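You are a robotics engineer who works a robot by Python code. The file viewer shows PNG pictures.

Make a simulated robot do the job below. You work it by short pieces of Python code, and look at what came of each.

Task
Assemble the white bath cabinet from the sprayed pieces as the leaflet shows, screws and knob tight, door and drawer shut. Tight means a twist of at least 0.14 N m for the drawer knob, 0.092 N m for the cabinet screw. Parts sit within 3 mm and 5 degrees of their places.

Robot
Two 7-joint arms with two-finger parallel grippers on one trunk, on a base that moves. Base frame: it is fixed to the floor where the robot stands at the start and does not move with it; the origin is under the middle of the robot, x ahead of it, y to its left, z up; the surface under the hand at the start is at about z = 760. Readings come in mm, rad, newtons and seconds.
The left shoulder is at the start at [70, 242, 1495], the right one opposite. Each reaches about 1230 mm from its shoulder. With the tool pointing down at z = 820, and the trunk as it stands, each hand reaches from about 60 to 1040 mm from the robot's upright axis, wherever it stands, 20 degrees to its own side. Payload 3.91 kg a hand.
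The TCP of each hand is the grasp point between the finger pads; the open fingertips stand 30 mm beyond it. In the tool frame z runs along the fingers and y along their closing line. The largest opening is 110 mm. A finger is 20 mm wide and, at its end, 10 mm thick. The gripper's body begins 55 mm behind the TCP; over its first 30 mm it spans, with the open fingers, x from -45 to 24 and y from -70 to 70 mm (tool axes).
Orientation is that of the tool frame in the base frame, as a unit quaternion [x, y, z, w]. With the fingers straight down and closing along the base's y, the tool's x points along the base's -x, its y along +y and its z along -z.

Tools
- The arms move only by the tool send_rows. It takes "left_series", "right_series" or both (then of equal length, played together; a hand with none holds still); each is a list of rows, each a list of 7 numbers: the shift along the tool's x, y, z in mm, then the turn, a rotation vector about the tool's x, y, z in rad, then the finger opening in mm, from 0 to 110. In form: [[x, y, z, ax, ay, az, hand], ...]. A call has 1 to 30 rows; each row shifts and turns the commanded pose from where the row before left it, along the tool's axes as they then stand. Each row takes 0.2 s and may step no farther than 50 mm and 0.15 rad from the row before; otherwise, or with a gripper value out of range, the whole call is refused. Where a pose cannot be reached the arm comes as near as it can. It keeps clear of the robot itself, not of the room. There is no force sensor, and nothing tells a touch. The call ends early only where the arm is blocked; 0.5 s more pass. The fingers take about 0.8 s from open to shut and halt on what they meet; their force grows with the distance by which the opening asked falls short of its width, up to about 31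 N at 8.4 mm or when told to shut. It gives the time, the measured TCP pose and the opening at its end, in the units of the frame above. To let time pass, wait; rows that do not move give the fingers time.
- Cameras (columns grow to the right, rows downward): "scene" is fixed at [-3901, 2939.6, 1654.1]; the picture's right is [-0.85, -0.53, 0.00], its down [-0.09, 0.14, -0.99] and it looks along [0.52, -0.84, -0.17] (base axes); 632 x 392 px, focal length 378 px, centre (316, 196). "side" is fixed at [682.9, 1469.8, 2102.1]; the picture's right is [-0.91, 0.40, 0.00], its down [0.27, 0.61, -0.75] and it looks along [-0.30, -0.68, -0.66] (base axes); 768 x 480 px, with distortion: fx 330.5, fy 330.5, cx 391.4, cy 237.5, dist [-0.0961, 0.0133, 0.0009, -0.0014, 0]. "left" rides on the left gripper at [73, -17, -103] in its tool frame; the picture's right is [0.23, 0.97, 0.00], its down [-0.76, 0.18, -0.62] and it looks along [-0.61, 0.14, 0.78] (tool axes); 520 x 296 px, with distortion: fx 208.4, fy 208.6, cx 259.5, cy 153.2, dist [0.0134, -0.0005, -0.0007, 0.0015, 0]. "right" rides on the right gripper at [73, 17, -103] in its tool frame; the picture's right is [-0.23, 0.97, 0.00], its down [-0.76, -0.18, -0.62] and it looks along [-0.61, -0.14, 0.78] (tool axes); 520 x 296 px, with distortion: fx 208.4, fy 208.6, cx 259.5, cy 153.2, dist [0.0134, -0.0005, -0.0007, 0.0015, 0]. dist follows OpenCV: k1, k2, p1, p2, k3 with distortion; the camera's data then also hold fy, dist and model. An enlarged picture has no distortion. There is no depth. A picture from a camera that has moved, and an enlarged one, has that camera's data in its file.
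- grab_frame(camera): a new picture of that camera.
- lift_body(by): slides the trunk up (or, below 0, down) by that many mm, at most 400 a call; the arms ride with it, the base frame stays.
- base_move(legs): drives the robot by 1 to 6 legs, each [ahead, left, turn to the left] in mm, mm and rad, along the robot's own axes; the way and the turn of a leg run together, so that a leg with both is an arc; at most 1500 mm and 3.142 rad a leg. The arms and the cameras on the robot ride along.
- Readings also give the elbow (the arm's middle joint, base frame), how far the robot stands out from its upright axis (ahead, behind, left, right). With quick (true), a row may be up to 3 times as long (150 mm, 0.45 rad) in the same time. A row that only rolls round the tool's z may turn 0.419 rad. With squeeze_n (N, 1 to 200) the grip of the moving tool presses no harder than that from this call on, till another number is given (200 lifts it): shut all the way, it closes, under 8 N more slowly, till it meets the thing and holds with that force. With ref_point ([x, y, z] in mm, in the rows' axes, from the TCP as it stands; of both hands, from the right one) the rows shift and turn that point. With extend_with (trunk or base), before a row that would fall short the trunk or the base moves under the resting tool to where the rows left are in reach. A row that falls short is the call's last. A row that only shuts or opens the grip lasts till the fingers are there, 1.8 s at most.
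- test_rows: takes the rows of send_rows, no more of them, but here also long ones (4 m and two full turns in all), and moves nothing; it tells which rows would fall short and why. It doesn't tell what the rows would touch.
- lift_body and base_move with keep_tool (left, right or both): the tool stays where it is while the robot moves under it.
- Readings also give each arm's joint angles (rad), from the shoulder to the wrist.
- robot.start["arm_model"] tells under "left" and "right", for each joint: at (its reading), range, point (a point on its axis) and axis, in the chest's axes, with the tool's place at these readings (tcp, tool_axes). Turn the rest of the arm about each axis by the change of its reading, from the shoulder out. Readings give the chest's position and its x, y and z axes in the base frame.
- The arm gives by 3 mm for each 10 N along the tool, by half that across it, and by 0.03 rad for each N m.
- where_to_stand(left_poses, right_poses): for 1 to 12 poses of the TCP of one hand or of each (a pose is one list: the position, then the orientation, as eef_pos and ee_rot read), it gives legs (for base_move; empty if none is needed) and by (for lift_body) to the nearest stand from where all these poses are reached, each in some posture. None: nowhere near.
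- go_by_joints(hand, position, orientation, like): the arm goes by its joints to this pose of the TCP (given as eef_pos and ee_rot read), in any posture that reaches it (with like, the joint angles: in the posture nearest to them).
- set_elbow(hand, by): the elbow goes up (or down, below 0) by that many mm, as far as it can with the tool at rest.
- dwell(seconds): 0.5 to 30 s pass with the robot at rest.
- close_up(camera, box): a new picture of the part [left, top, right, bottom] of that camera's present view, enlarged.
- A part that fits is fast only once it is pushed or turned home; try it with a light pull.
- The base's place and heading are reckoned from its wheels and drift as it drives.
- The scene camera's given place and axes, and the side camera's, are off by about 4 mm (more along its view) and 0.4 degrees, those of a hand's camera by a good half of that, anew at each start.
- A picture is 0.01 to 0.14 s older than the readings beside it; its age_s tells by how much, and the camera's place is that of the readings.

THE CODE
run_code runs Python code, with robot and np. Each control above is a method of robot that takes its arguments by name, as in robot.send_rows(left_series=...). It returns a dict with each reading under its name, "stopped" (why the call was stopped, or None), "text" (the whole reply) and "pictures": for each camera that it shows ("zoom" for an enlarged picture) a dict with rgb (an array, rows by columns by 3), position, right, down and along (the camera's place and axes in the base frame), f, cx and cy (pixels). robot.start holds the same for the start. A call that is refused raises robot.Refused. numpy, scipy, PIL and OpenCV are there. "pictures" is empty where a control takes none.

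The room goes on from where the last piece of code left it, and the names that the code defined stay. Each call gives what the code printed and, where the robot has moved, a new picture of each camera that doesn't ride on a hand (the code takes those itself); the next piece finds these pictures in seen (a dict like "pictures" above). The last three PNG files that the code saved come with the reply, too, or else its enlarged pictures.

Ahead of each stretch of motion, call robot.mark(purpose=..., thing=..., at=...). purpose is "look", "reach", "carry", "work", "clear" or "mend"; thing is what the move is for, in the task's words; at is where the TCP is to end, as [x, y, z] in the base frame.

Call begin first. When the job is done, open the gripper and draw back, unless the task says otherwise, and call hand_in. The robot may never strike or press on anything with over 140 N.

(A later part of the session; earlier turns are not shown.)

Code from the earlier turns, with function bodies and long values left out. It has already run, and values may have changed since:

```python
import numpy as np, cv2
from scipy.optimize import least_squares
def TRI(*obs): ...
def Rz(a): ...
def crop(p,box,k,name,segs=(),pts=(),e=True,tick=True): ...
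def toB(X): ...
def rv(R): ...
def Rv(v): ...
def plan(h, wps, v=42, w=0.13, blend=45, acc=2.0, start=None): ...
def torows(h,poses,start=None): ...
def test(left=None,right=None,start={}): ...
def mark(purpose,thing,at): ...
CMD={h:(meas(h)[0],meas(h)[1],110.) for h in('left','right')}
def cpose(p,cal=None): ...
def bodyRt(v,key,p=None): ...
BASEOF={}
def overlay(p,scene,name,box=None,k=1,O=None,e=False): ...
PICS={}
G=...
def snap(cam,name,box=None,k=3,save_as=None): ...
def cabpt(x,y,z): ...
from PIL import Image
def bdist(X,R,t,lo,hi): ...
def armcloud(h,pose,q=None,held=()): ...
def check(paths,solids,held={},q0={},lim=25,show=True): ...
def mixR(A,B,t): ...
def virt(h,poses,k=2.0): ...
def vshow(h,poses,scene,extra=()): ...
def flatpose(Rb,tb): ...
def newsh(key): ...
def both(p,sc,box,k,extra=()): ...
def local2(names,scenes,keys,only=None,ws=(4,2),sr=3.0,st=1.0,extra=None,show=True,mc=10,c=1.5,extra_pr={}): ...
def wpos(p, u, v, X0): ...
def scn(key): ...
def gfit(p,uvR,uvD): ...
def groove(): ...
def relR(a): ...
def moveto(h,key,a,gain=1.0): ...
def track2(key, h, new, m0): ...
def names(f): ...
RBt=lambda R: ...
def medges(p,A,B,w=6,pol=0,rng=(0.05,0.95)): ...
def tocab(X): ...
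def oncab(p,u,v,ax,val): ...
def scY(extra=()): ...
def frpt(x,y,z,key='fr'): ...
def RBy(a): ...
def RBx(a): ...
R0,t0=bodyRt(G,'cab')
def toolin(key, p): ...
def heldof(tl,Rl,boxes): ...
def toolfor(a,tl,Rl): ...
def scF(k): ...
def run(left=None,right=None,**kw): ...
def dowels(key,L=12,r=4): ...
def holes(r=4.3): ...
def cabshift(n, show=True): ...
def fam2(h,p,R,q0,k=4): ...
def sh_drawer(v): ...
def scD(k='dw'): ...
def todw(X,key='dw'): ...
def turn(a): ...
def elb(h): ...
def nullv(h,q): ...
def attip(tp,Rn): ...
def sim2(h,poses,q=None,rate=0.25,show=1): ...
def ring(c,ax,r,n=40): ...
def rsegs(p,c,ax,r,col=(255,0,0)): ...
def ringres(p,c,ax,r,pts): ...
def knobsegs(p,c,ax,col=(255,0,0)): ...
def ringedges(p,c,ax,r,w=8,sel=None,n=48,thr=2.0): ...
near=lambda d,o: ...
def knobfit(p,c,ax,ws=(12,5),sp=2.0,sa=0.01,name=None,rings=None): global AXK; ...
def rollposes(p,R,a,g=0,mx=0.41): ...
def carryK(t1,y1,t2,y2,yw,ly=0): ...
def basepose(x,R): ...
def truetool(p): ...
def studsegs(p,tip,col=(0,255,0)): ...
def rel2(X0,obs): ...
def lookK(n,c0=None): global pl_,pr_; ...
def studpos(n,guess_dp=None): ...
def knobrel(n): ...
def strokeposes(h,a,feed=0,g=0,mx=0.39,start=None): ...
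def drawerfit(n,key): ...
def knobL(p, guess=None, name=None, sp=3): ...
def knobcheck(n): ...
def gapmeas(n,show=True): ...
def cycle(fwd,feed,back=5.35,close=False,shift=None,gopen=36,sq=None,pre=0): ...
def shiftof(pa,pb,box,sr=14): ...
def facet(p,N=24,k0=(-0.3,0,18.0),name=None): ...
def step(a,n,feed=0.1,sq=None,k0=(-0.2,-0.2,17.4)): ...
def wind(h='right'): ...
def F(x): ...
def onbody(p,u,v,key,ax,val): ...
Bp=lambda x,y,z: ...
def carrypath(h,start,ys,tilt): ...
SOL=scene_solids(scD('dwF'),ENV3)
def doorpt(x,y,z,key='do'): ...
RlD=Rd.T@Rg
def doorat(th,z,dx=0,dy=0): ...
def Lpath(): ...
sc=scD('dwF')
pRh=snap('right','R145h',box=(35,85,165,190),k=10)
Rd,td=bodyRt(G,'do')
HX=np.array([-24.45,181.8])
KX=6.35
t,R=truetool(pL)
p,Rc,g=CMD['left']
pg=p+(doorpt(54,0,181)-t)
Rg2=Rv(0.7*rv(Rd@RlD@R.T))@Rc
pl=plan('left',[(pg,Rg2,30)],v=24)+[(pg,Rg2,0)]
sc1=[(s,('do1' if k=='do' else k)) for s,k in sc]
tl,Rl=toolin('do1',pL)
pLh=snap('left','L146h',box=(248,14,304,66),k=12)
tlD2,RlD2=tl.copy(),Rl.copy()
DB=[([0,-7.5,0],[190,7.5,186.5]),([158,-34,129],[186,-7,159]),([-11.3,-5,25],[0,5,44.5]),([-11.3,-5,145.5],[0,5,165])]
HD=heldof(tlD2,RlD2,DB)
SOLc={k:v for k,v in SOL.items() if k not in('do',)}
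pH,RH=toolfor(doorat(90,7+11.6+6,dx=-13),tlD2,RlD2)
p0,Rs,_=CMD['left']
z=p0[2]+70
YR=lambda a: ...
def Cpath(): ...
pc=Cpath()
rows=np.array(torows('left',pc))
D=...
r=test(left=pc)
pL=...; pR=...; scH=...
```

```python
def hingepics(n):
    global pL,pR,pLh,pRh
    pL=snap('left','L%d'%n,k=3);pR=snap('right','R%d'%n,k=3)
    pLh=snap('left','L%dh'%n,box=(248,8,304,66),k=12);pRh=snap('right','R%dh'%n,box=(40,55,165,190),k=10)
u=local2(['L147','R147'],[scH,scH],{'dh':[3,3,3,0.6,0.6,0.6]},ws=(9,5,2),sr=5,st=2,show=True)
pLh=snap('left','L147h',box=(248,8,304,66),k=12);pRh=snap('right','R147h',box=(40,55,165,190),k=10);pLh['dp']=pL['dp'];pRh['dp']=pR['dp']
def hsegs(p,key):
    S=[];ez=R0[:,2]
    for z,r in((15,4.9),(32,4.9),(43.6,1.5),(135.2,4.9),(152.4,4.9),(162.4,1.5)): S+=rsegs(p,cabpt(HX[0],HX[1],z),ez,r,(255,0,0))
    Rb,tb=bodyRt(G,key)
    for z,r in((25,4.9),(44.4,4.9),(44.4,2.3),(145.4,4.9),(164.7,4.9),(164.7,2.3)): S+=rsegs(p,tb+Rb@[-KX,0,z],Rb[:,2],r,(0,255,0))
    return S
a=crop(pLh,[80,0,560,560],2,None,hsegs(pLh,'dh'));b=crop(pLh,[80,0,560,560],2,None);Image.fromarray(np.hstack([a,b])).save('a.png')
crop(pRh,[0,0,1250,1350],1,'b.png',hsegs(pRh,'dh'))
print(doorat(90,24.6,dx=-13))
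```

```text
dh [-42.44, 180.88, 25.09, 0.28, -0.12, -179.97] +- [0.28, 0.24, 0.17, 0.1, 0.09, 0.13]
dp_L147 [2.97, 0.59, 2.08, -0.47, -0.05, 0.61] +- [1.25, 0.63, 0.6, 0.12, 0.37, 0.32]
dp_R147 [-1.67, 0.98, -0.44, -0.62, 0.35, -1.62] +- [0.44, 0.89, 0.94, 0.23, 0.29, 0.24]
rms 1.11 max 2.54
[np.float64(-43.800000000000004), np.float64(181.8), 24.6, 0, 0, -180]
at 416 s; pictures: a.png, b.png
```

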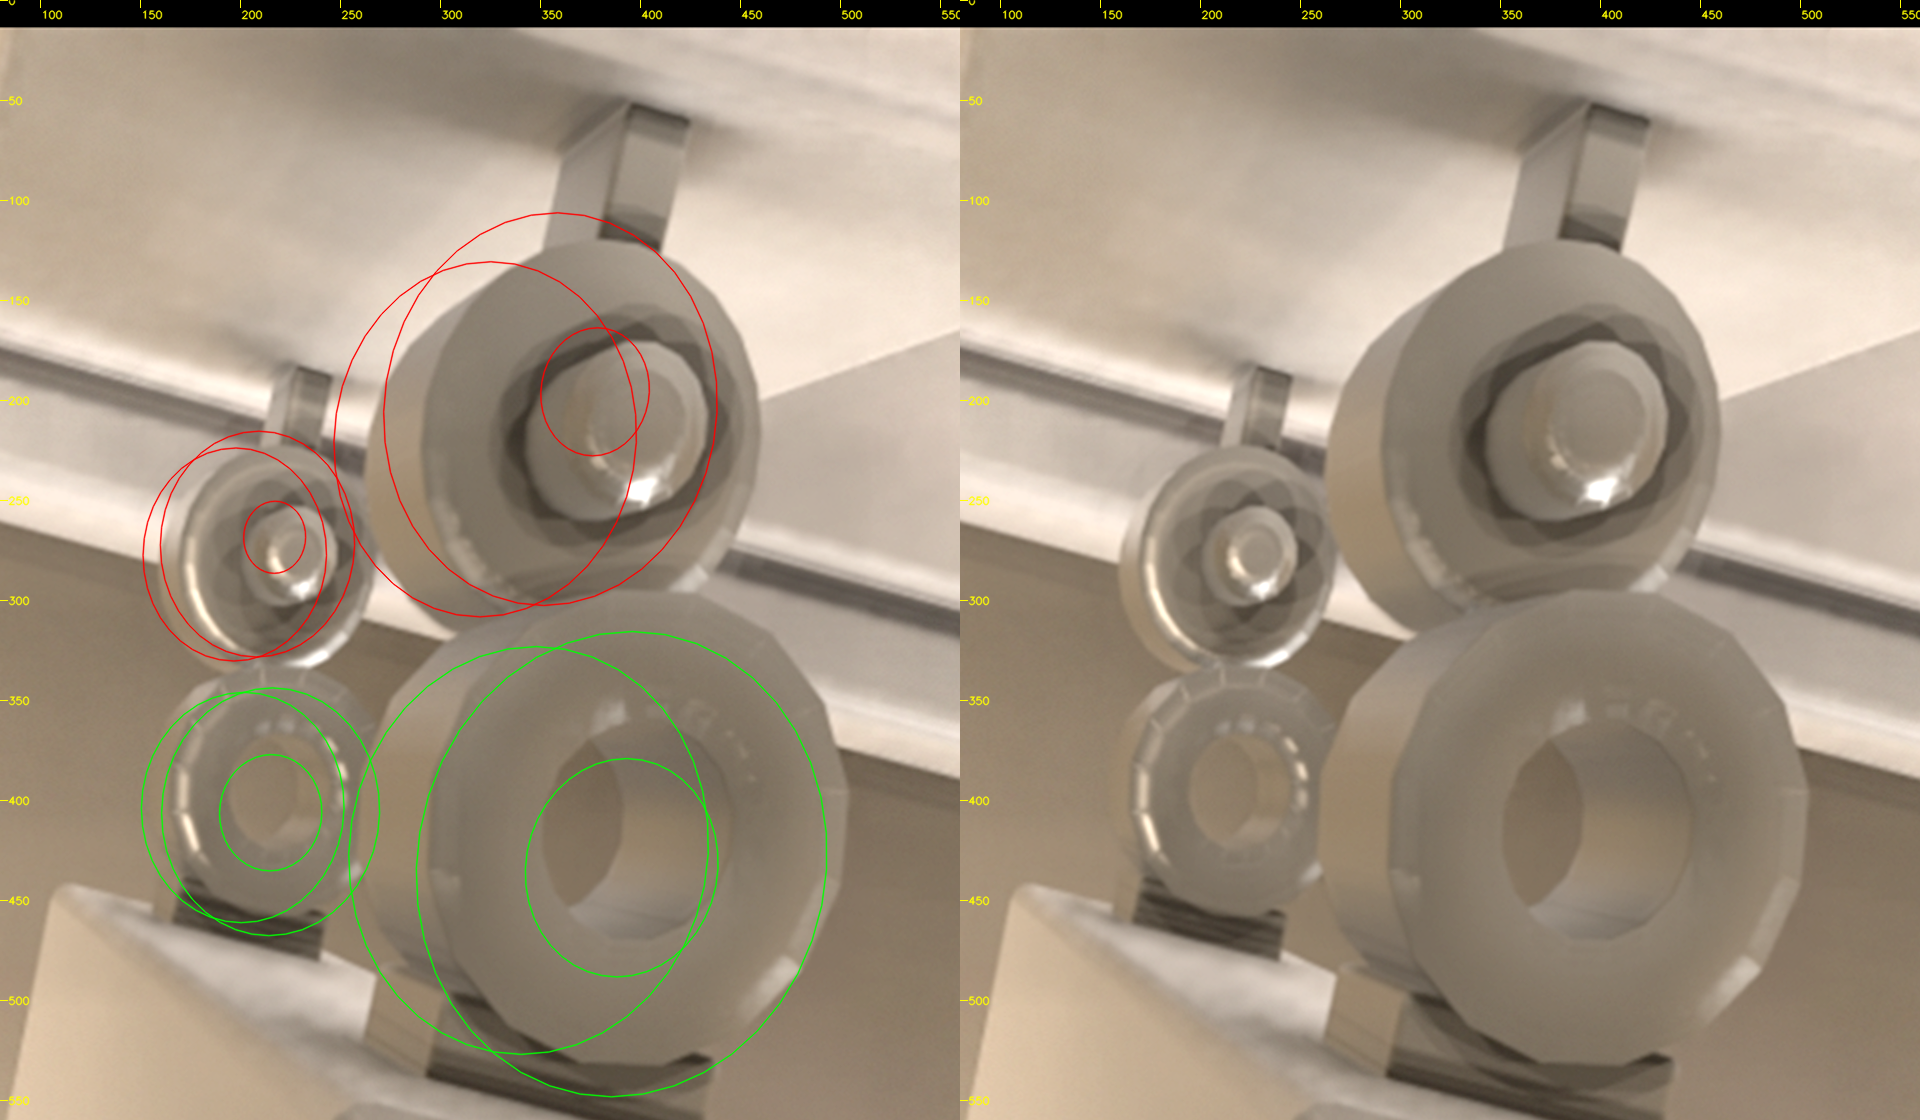

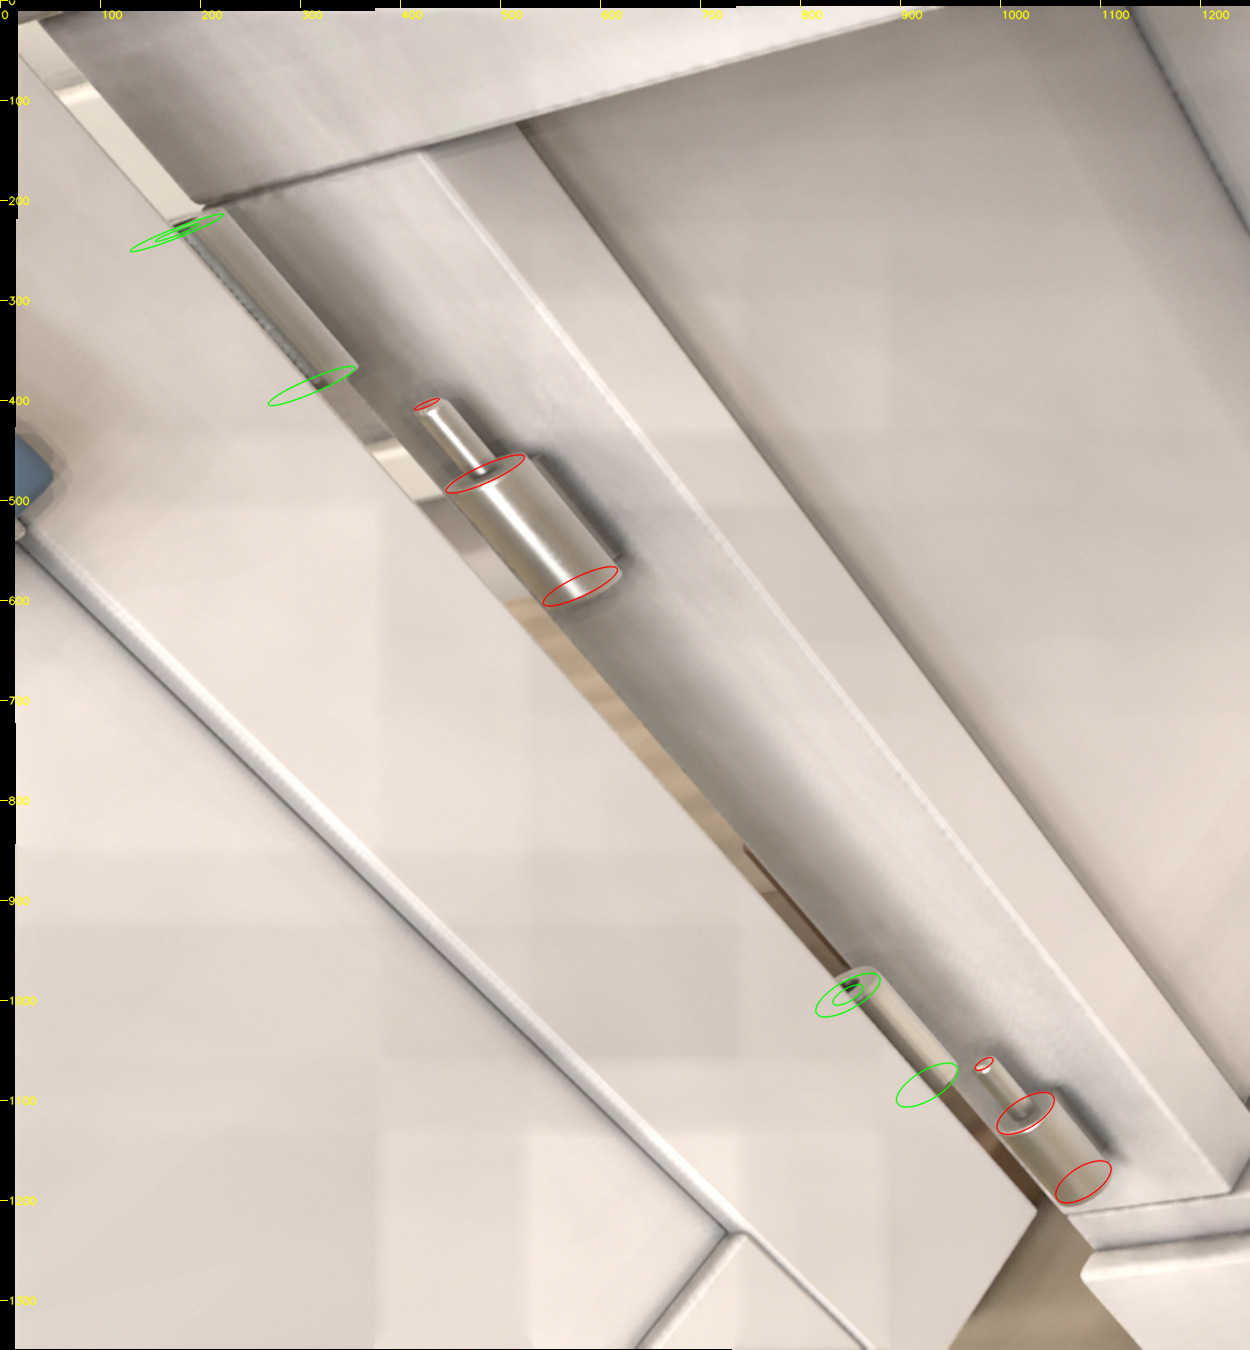

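```python
zk=25.6
f=lambda u,v,z:oncab(pLh,u,v,2,z)[:2]
print('cam',tocab(cpose(pLh)[0]))
up=(f(399,209,162.4),f(376,218,152.4));lo=(f(229,276,43.6),f(220,279,32))
uk=f(399,414.5,zk+164.7);lk=f(220,395.5,zk+44.4)
print('upper pin',np.round(up,2).tolist(),'knuckle',uk.round(2));print('lower pin',np.round(lo,2).tolist(),'knuckle',lk.round(2))
du=np.mean(up,0)-uk;dl=np.mean(lo,0)-lk;print('move upper',du.round(2),'lower',dl.round(2))
print('bore dia',np.linalg.norm(f(351,416,zk+164.2)-f(445,416,zk+164.2)),'pin dia',np.linalg.norm(f(399,170,161.5)-f(395,256,161.5)))
# right camera: knuckle top centres against barrel top centres
for nm,a,b,za,zb in(('up',(183,228),(488,474),zk+164.7,152.4),('lo',(851,986),(1027,1113),zk+44.4,32)):
    X,e=TRI((pRh,*a),(pLh,*((399,414.5) if nm=='up' else (220,395.5))));Y,e2=TRI((pRh,*b),(pLh,*((376,218) if nm=='up' else (220,279))))
    print(nm,tocab(X).round(2),e,tocab(Y).round(2),e2,(tocab(Y)-tocab(X)).round(2))
```

```text
cam [-37.06 200.1  323.23]
upper pin [[-24.77, 180.46], [-24.75, 180.44]] knuckle [-34.87 181.59]
lower pin [[-24.8, 180.52], [-24.75, 180.53]] knuckle [-35.08 180.91]
move upper [10.11 -1.14] lower [10.31 -0.38]
bore dia 4.479184649795417 pin dia 4.077631468716395
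up [-34.86 181.53 189.88] [0.0, 0.0] [-24.93 180.59 152.46] [0.23, 0.23] [  9.93  -0.93 -37.43]
lo [-34.97 180.83  70.11] [0.15, 0.15] [-24.92 180.69  32.41] [0.2, 0.2] [ 10.04  -0.14 -37.7 ]
at 416 s; pictures: none, as the robot has not moved
```

```python
def hmove(du,dl,dz,zu,yaw=0):
    # shift upper knuckle by du, lower by dl (cab x,y); zu: cab height of the upper knuckle's mouth
    du=np.array(du,float);dl=np.array(dl,float);e=dl-du
    dR=R0@Rv([e[1]/120.4,-e[0]/120.4,yaw])@R0.T;c=cabpt(HX[0]-du[0],HX[1]-du[1],zu)
    p,R,g=CMD['left'];return c+R0@[du[0],du[1],dz]+dR@(p-c),dR@R,g
T=hmove([10.05,-1.05],[10.2,-0.3],-4.2,170.5)
mark('carry','door',T[0]);run(left=plan('left',[T],v=6))
hingepics(148)
crop(pLh,[80,200,560,620],3,'a.png');crop(pRh,[100,150,1200,1250],1.2,'b.png')
```

```text
t 417.4 rows 4
left pos [ 465.3  284.3 1013.3] B [ 505.84  203.6  1013.3 ] err [ 0.53 -0.13 -1.59] rot err mrad [-4.1  4.2  5.6] w 14.7 q [1.293, 0.319, -1.918, 2.059, 0.949, -1.382, -1.25] elbow [446.2, 763.4, 1341.0]
at 417 s; pictures: scene, side, a.png, b.png
```

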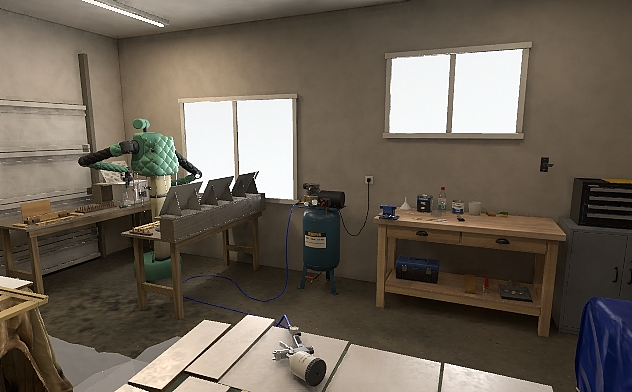

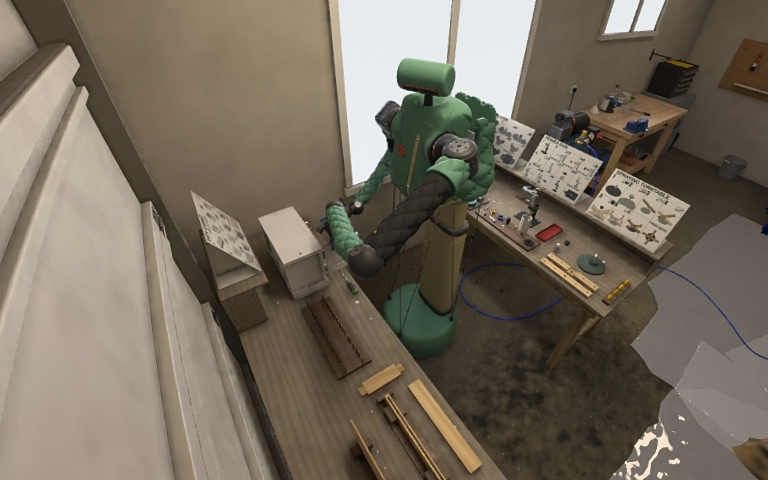

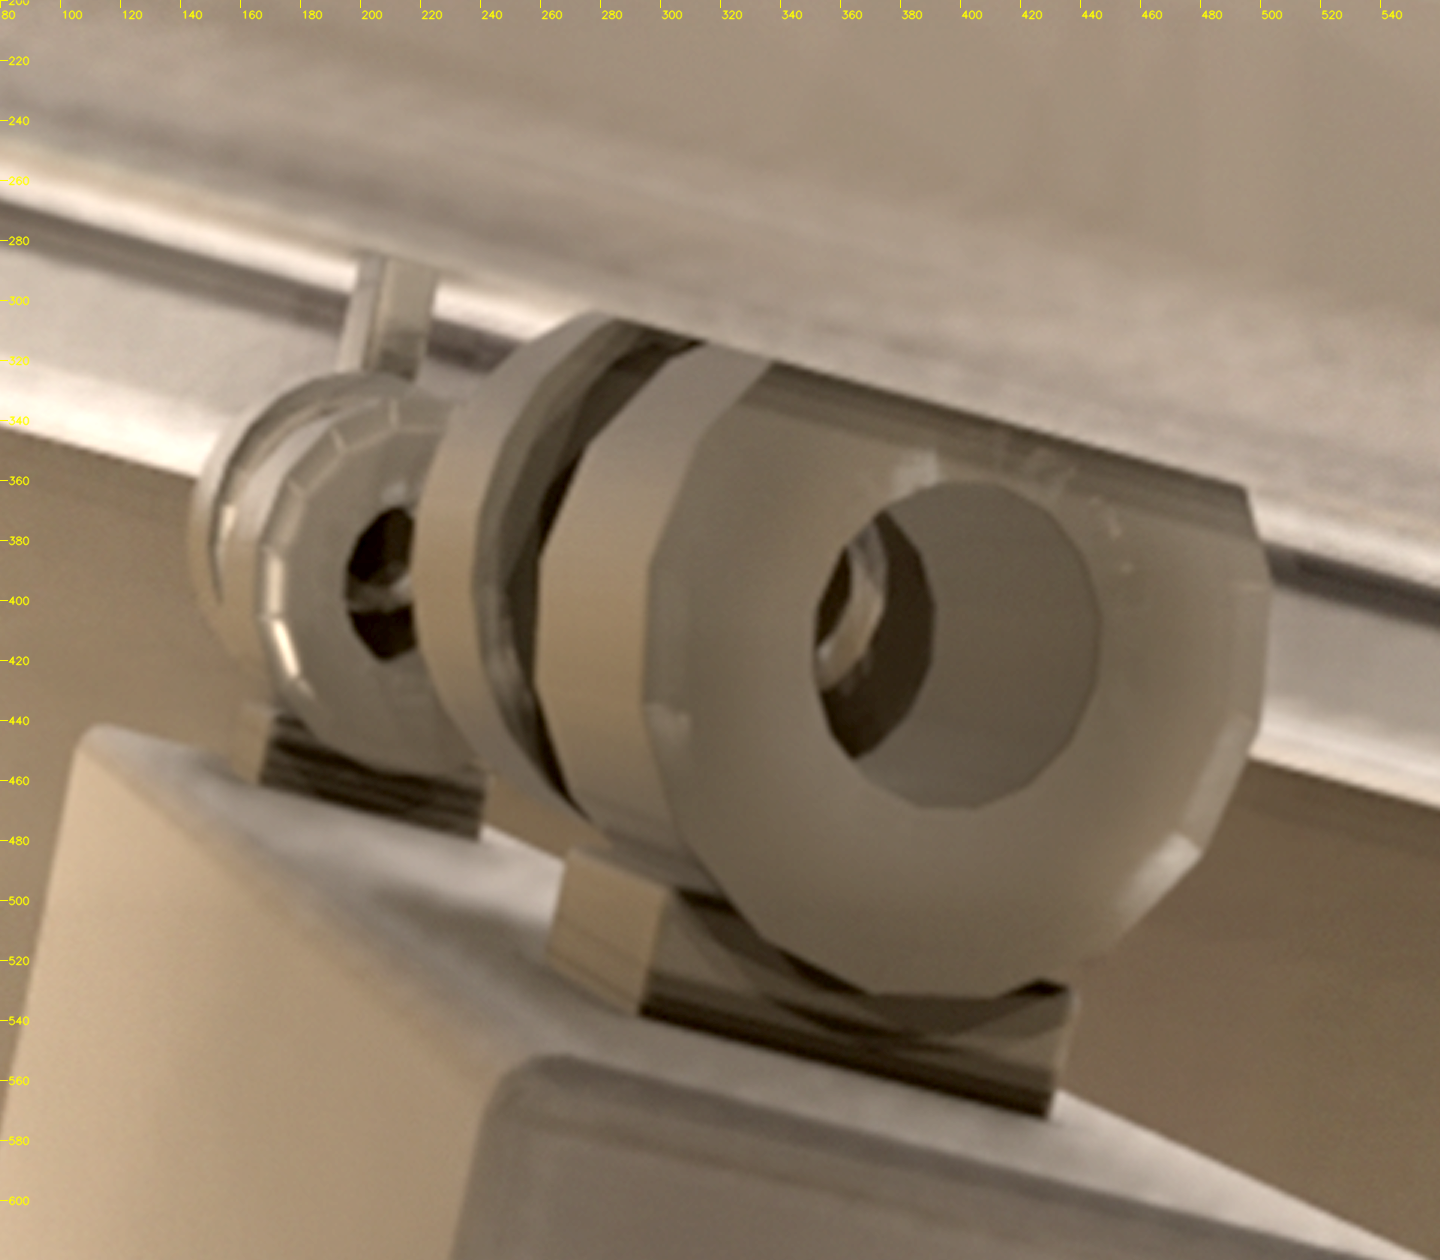

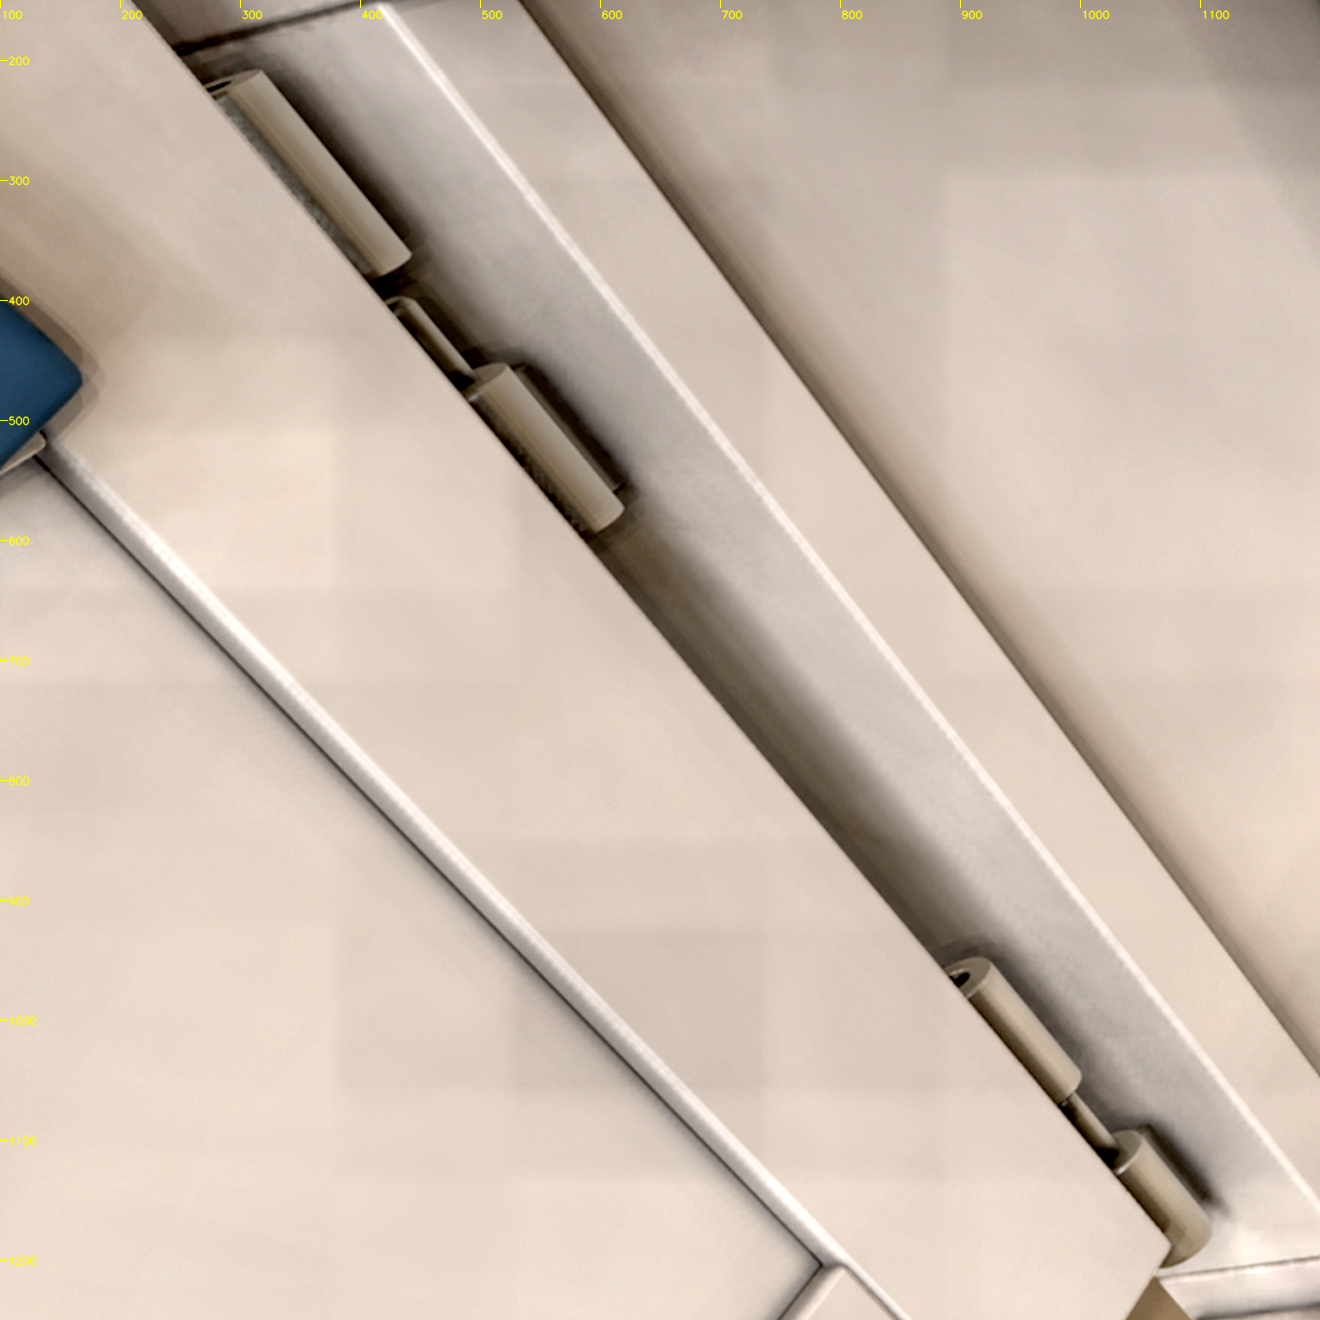

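```python
G['dh']=np.array(doorat(90,21.2,dx=-0.6,dy=-0.5),float)
u=local2(['L148','R148'],[scH,scH],{'dh':[2,2,2,0.5,0.5,0.5]},ws=(9,5,2),sr=5,st=2,show=True);pLh['dp']=pL['dp'];pRh['dp']=pR['dp']
def circ(p,pts,z,r):
    X=np.array([oncab(p,u,v,2,z)[:2] for u,v in pts]);s=least_squares(lambda c:np.linalg.norm(X-c,axis=1)-r,oncab(p,*( (399,414) if z>100 else (220,395)),2,(186 if z>100 else 66))[:2]);return s.x.round(2),s.fun.round(2)
p7=PICS['L147h']
print('radius check 147',[np.round(np.linalg.norm(oncab(p7,u,v,2,z)[:2]-[-24.76,180.45]),2) for u,v,z in((263,232,135.2),(283,178,135.2),(275,280,135.2),(291,222,152),(460,215,152),(380,119,152))],[np.round(np.linalg.norm(oncab(p7,u,v,2,z)[:2]-[-24.77,180.52]),2) for u,v,z in((159,285,15),(175,244,15),(170,320,15),(222,223,32))])
zk=21.3
print('upper barrel bottom',circ(pLh,[(218,388),(224,355),(243,324),(277,305),(221,420),(235,447)],135.2,5.0))
print('upper barrel top',circ(pLh,[(238,392),(243,360),(260,331),(287,310),(241,425)],152,5.0))
print('upper pin',circ(pLh,[(375,392),(371,413),(360,427),(372,375)],161.6,2.0))
print('upper knuckle',oncab(pLh,399,414.5,2,zk+164.7)[:2].round(2))
print('lower barrel bottom',circ(pLh,[(143,378),(147,358),(160,340),(178,328),(197,324),(146,398)],15,5.0))
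print('lower pin',circ(pLh,[(198,402),(207,404),(216,400)],42.8,2.0))
print('lower knuckle',oncab(pLh,220,395.5,2,zk+44.4)[:2].round(2))
for nm,a,b in(('up',(279,221),(488,474)),('lo',(901,964),(1027,1113))):
    print(nm,oncab(pRh,*a,0,-25.0).round(2),oncab(pRh,*b,0,-25.0).round(2))
```

```text
dh [-32.15, 181.49, 21.1, -0.23, -0.17, -179.92] +- [0.27, 0.28, 0.14, 0.1, 0.09, 0.11]
dp_L148 [0.28, -1.81, 1.49, 0.15, -0.27, 1.63] +- [1.48, 0.65, 0.67, 0.14, 0.29, 0.39]
dp_R148 [-1.96, 0.35, -3.61, -0.78, 1.04, -1.97] +- [0.44, 0.87, 0.95, 0.23, 0.29, 0.23]
rms 1.09 max 2.46
radius check 147 [np.float64(5.08), np.float64(4.86), np.float64(5.02), np.float64(4.95), np.float64(5.03), np.float64(4.92)] [np.float64(5.25), np.float64(5.11), np.float64(5.25), np.float64(4.85)]
upper barrel bottom (array([-24.69, 181.12]), array([-0.05,  0.01,  0.06, -0.04,  0.02, -0.  ]))
upper barrel top (array([-24.89, 180.99]), array([-0.03,  0.06,  0.03, -0.05, -0.02]))
upper pin (array([-24.72, 181.01]), array([-0.02,  0.01,  0.  ,  0.01]))
upper knuckle [-25.32 180.68]
lower barrel bottom (array([-24.32, 181.19]), array([ 0.05,  0.02, -0.12, -0.06,  0.17,  0.05]))
lower pin (array([-24.39, 181.25]), array([-0.02,  0.03, -0.02]))
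lower knuckle [-25.51 181.09]
up [-25.   179.06 186.27] [-25.   179.59 152.35]
lo [-25.   179.59  66.35] [-25.   179.52  32.9 ]
at 417 s; pictures: none, as the robot has not moved
```

```python
T=hmove([0.57,0.35],[1.05,0.1],-1.3,166.7)
mark('carry','door',T[0]);run(left=[T])
hingepics(149)
crop(pLh,[80,200,560,620],3,'a.png');crop(pRh,[100,150,1200,1250],1.2,'b.png')
```

```text
t 418.1 rows 1
left pos [ 467.1  284.6 1012.1] B [ 507.67  203.6  1012.1 ] err [ 1.98 -0.32 -1.25] rot err mrad [-2.6  8.5  3.6] w 14.7 q [1.292, 0.319, -1.918, 2.056, 0.948, -1.379, -1.251] elbow [447.1, 763.0, 1337.0]
at 418 s; pictures: scene, side, a.png, b.png
```

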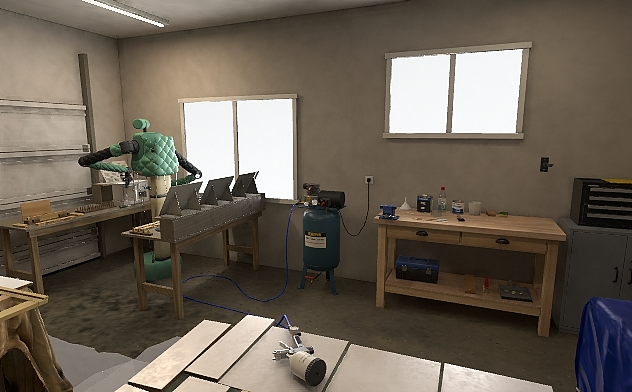

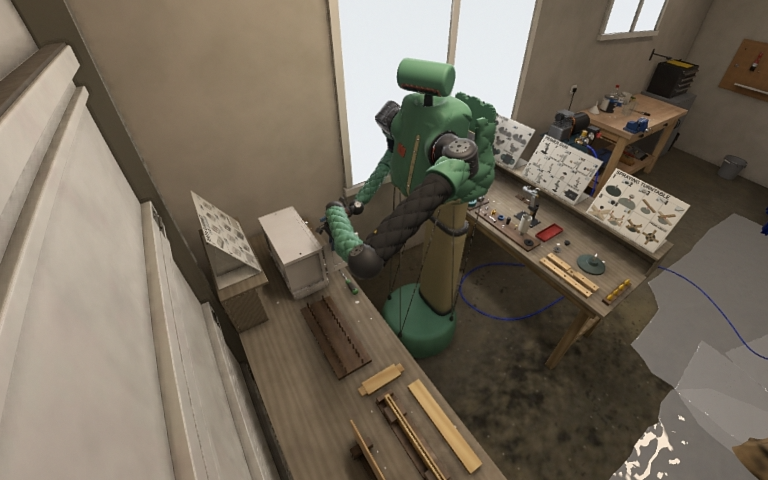

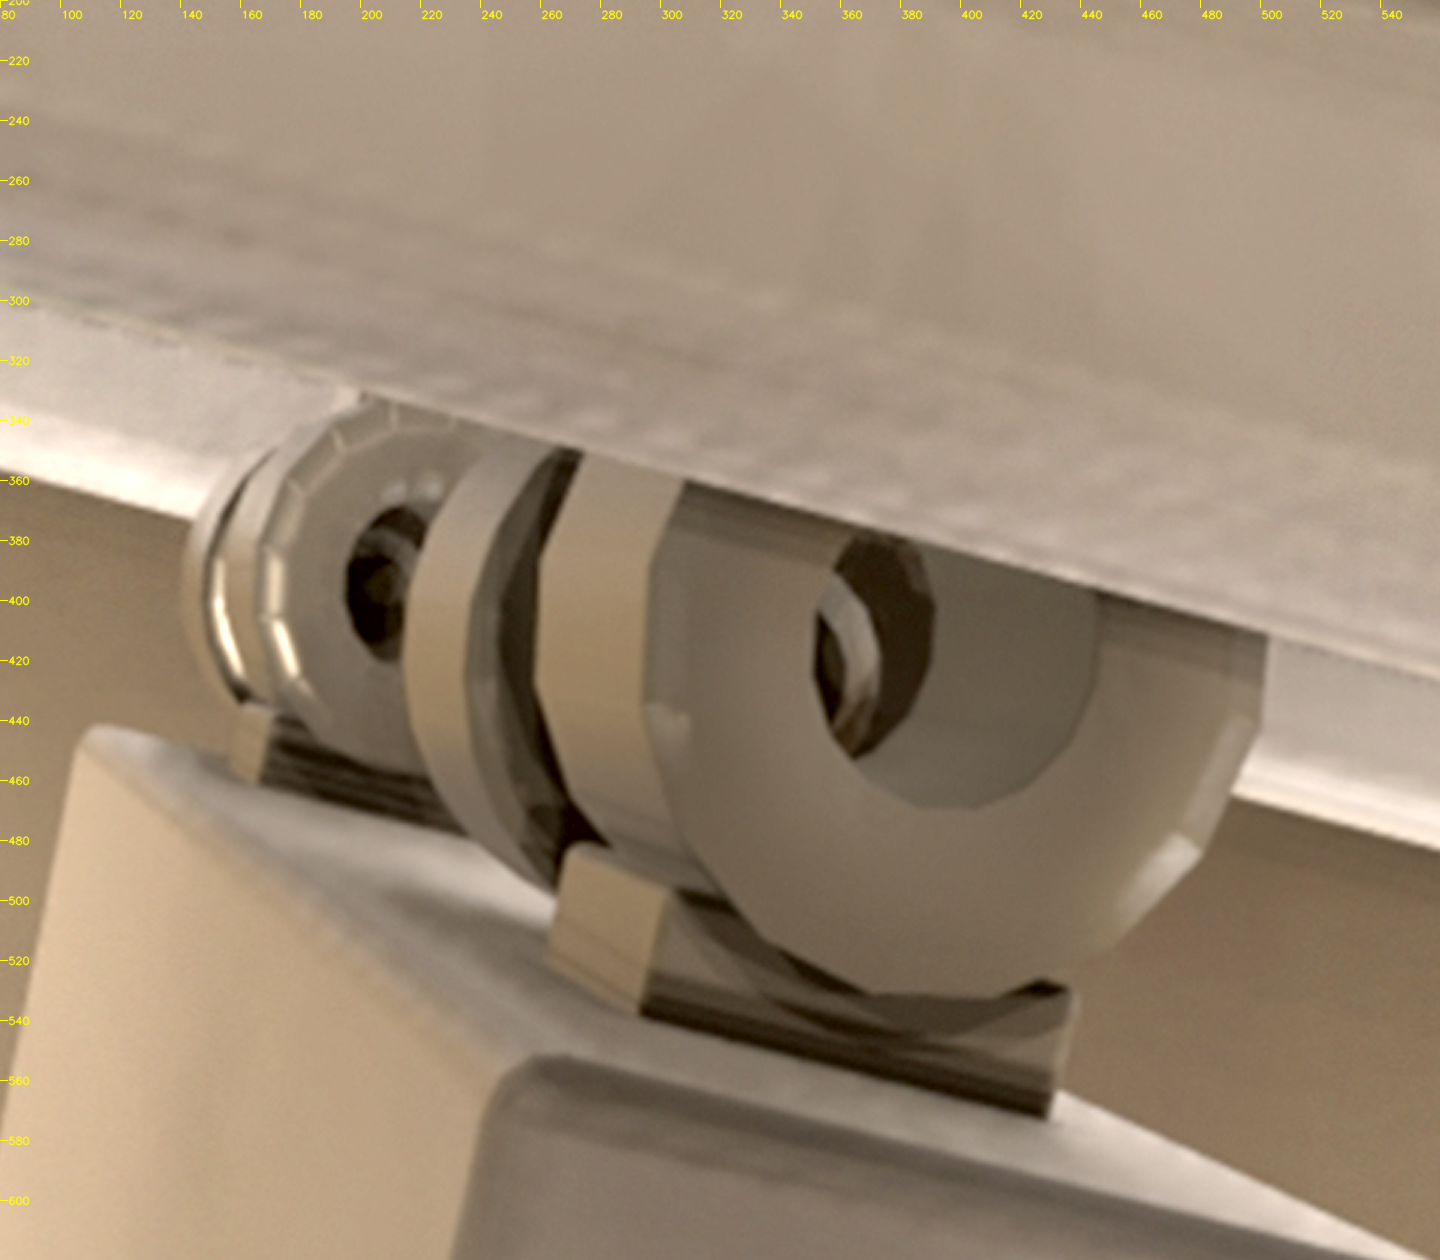

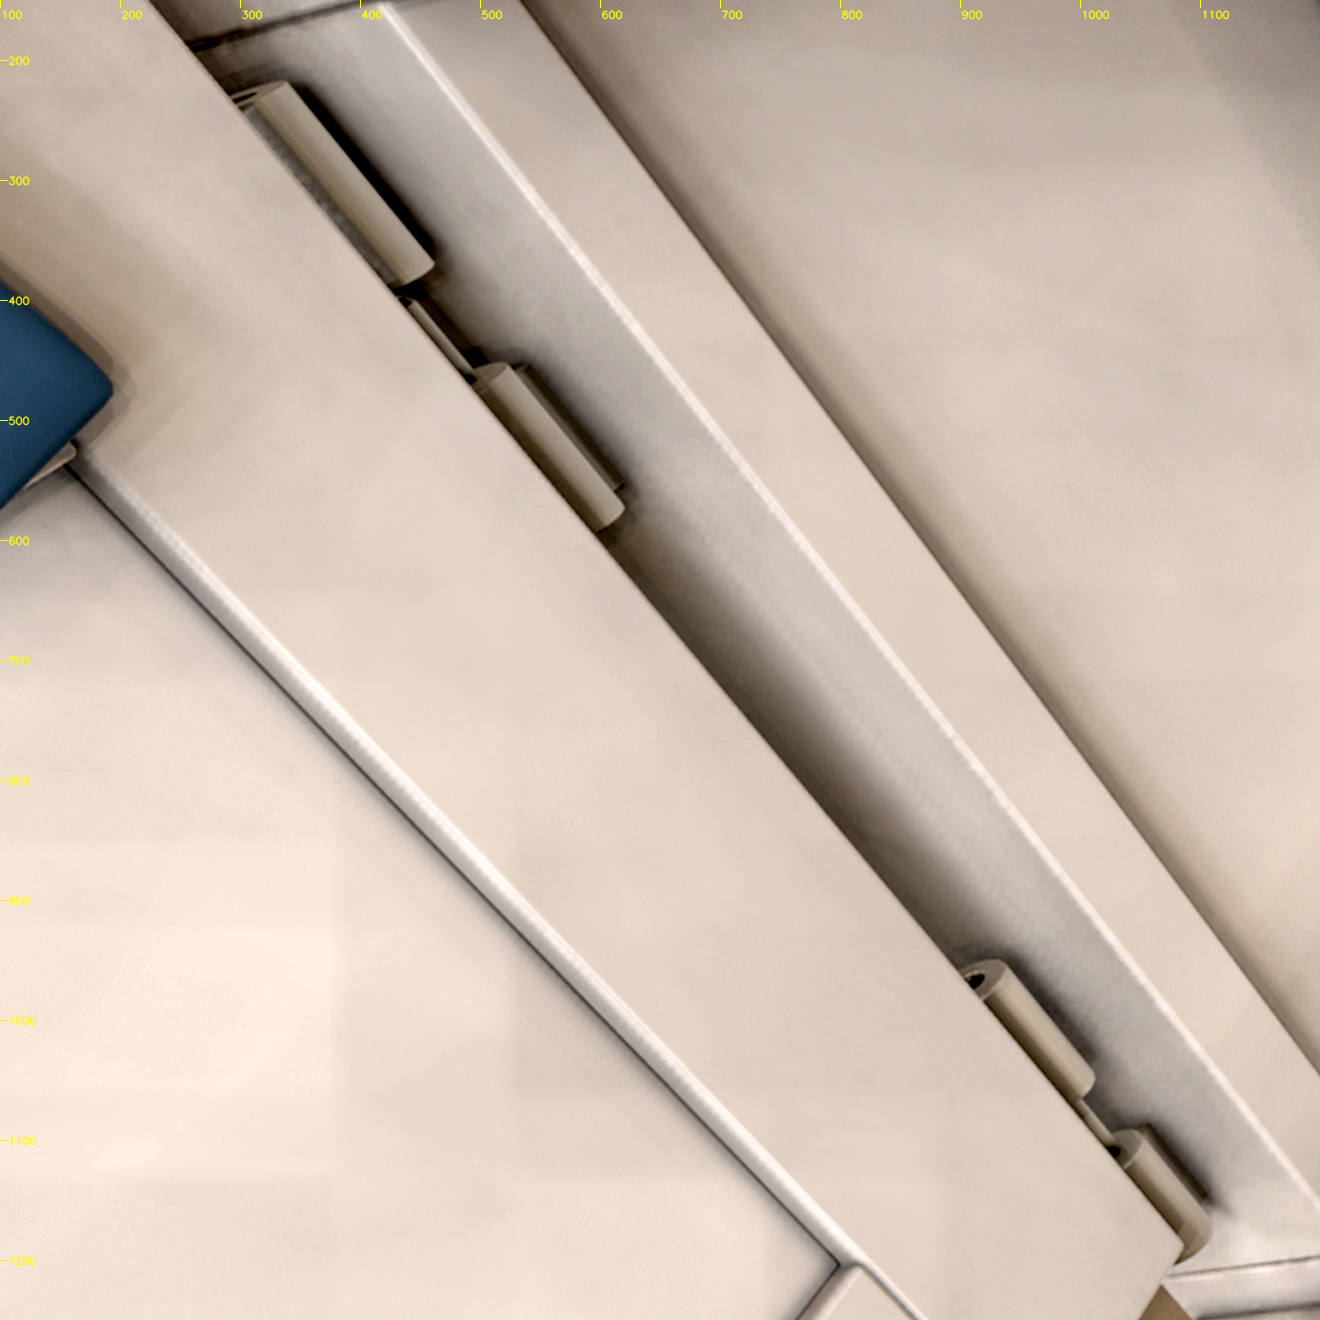

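```python
G['dh']=np.array(G['dh'])+[1.4,0,-1.2,0,0,0]
u=local2(['L149','R149'],[scH,scH],{'dh':[2,2,2,0.5,0.5,0.5]},ws=(9,5,2),sr=5,st=2,show=True);pLh['dp']=pL['dp'];pRh['dp']=pR['dp']
zk=20.0
print('upper barrel bottom',circ(pLh,[(214.5,420),(219,388),(232,363),(246,348),(219,450),(235,480),(262,498)],135.2,5.0))
print('upper barrel top',circ(pLh,[(235,425),(238,395),(250,366),(240,458)],152,5.0))
print('upper pin',circ(pLh,[(373.5,422),(369,404),(359,392),(369,442)],161.6,2.0))
print('upper knuckle',oncab(pLh,399,414.5,2,zk+164.7)[:2].round(2))
print('lower barrel bottom',circ(pLh,[(140,395),(145,374),(157,357),(143,415),(153,432)],15,5.0))
print('lower pin',circ(pLh,[(203,376),(212,377),(219,382)],42.8,2.0))
print('lower knuckle',oncab(pLh,220,395.5,2,zk+44.4)[:2].round(2))
```

```text
dh [-29.53, 181.9, 19.5, -0.29, 0.12, -180.01] +- [0.27, 0.28, 0.15, 0.1, 0.08, 0.12]
dp_L149 [4.28, -7.75, -0.41, -1.05, -0.49, 1.92] +- [1.4, 0.74, 0.8, 0.13, 0.21, 0.41]
dp_R149 [-1.62, 0.72, -4.31, -0.82, 1.33, -1.86] +- [0.44, 0.89, 0.97, 0.23, 0.29, 0.24]
rms 1.1 max 2.4
upper barrel bottom (array([-24.15, 181.28]), array([-0.03,  0.02, -0.  , -0.01, -0.  ,  0.05, -0.05]))
upper barrel top (array([-24.13, 181.19]), array([-0.03, -0.  ,  0.02,  0.02]))
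upper pin (array([-24.26, 181.14]), array([ 0.02,  0.01, -0.02, -0.02]))
upper knuckle [-23.51 180.93]
lower barrel bottom (array([-23.08, 181.51]), array([ 0.06,  0.01, -0.05,  0.03, -0.07]))
lower pin (array([-23.22, 181.32]), array([-0.01,  0.01, -0.01]))
lower knuckle [-22.89 181.4 ]
at 418 s; pictures: none, as the robot has not moved
```

```python
T=hmove([-0.5,0.25],[-0.3,0.05],-1.2,165.4)
pl=[T,(T[0]+[0,0,-2.0],T[1],0),(T[0]+[0,0,-4.8],T[1],0)]
mark('carry','door',pl[-1][0]);run(left=pl)
hingepics(150)
crop(pLh,[80,200,560,620],2,'a.png');crop(pRh,[100,150,1200,1250],1.2,'b.png')
```

```text
t 419.2 rows 3
left pos [ 465.7  284.8 1004.8] B [ 506.32  204.03 1004.8 ] err [ 1.18 -0.33 -2.45] rot err mrad [-0.8  4.3  3.7] w 14.7 q [1.285, 0.319, -1.925, 2.051, 0.934, -1.375, -1.25] elbow [443.2, 764.4, 1331.5]
at 419 s; pictures: scene, side, a.png, b.png
```

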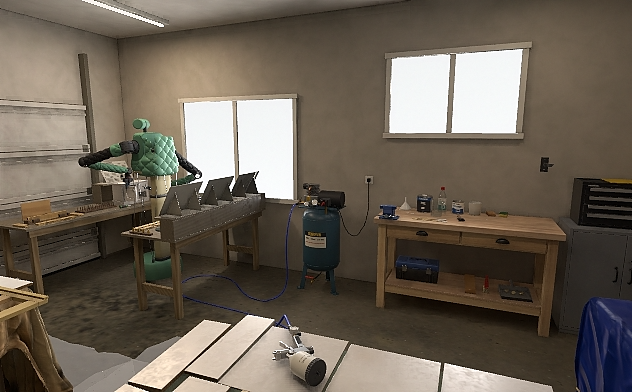

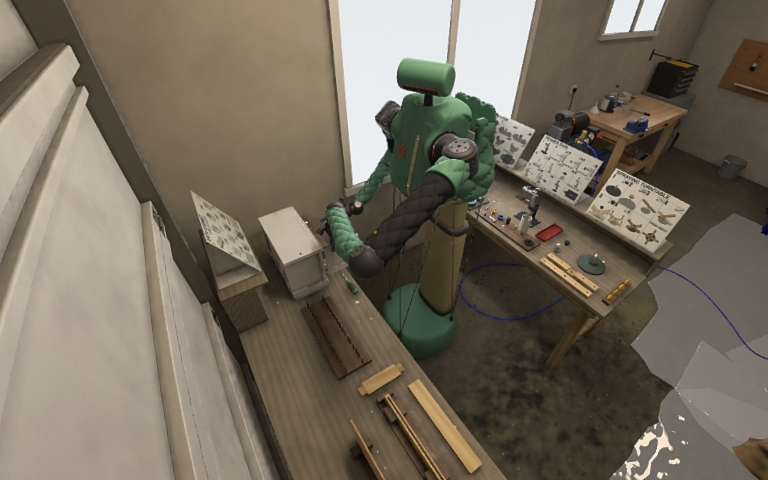

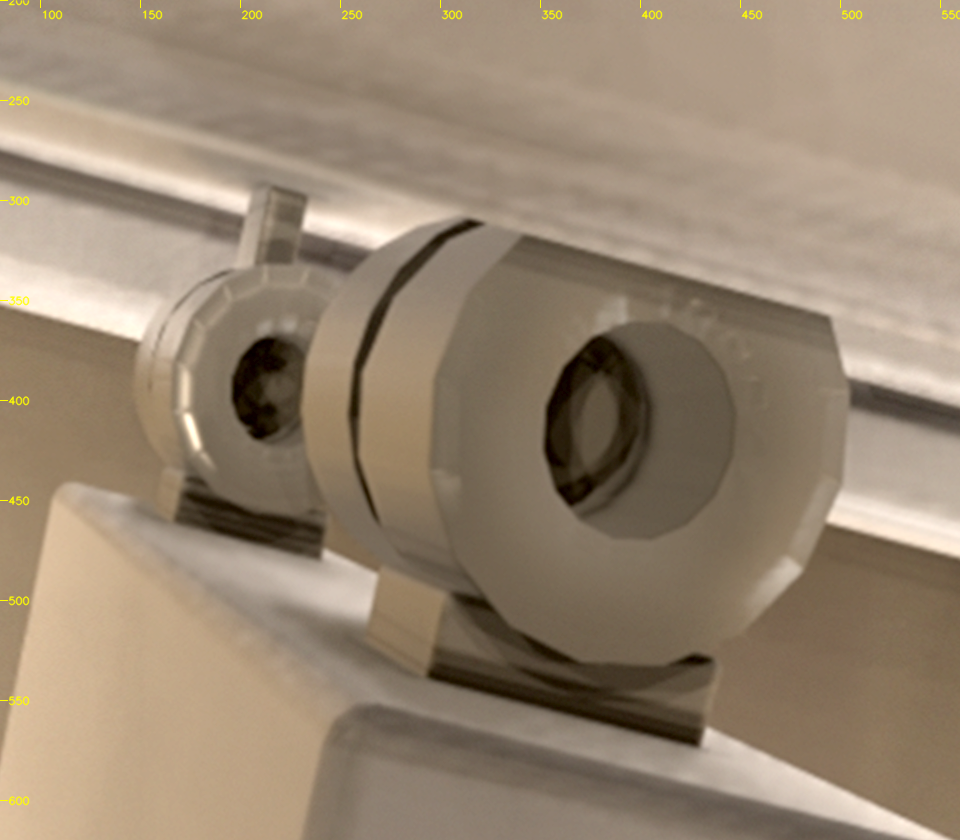

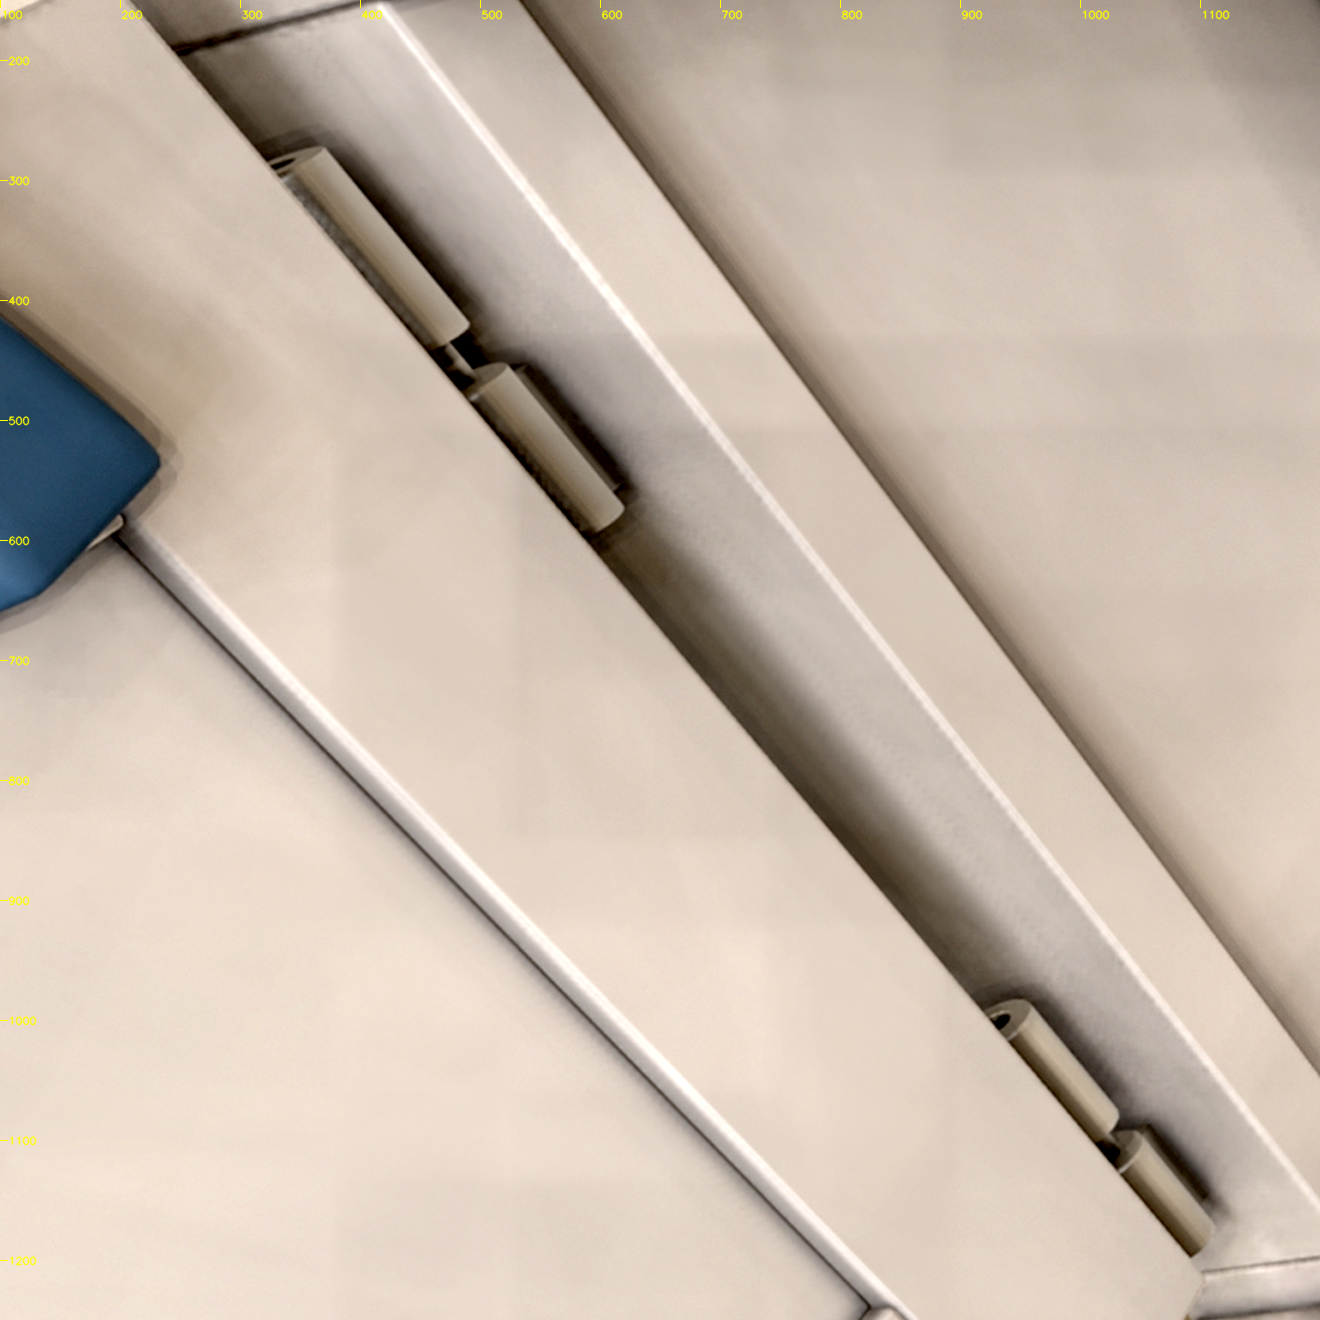

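```python
p,R,g=CMD['left']
pl=[(p+[0,0,-2.6],R,0),(p+[0,0,-5.6],R,0)]
mark('carry','door',pl[-1][0]);run(left=pl)
hingepics(151)
crop(pRh,[100,150,1200,1250],1.2,'b.png')
```

```text
t 419.9 rows 2
left pos [ 465.3  285.3 1000.5] B [ 506.01  204.59 1000.5 ] err [ 0.78  0.17 -1.15] rot err mrad [1.6 0.5 3.9] w 14.7 q [1.279, 0.318, -1.93, 2.047, 0.923, -1.37, -1.25] elbow [443.0, 763.2, 1331.0]
at 420 s; pictures: scene, side, b.png
```

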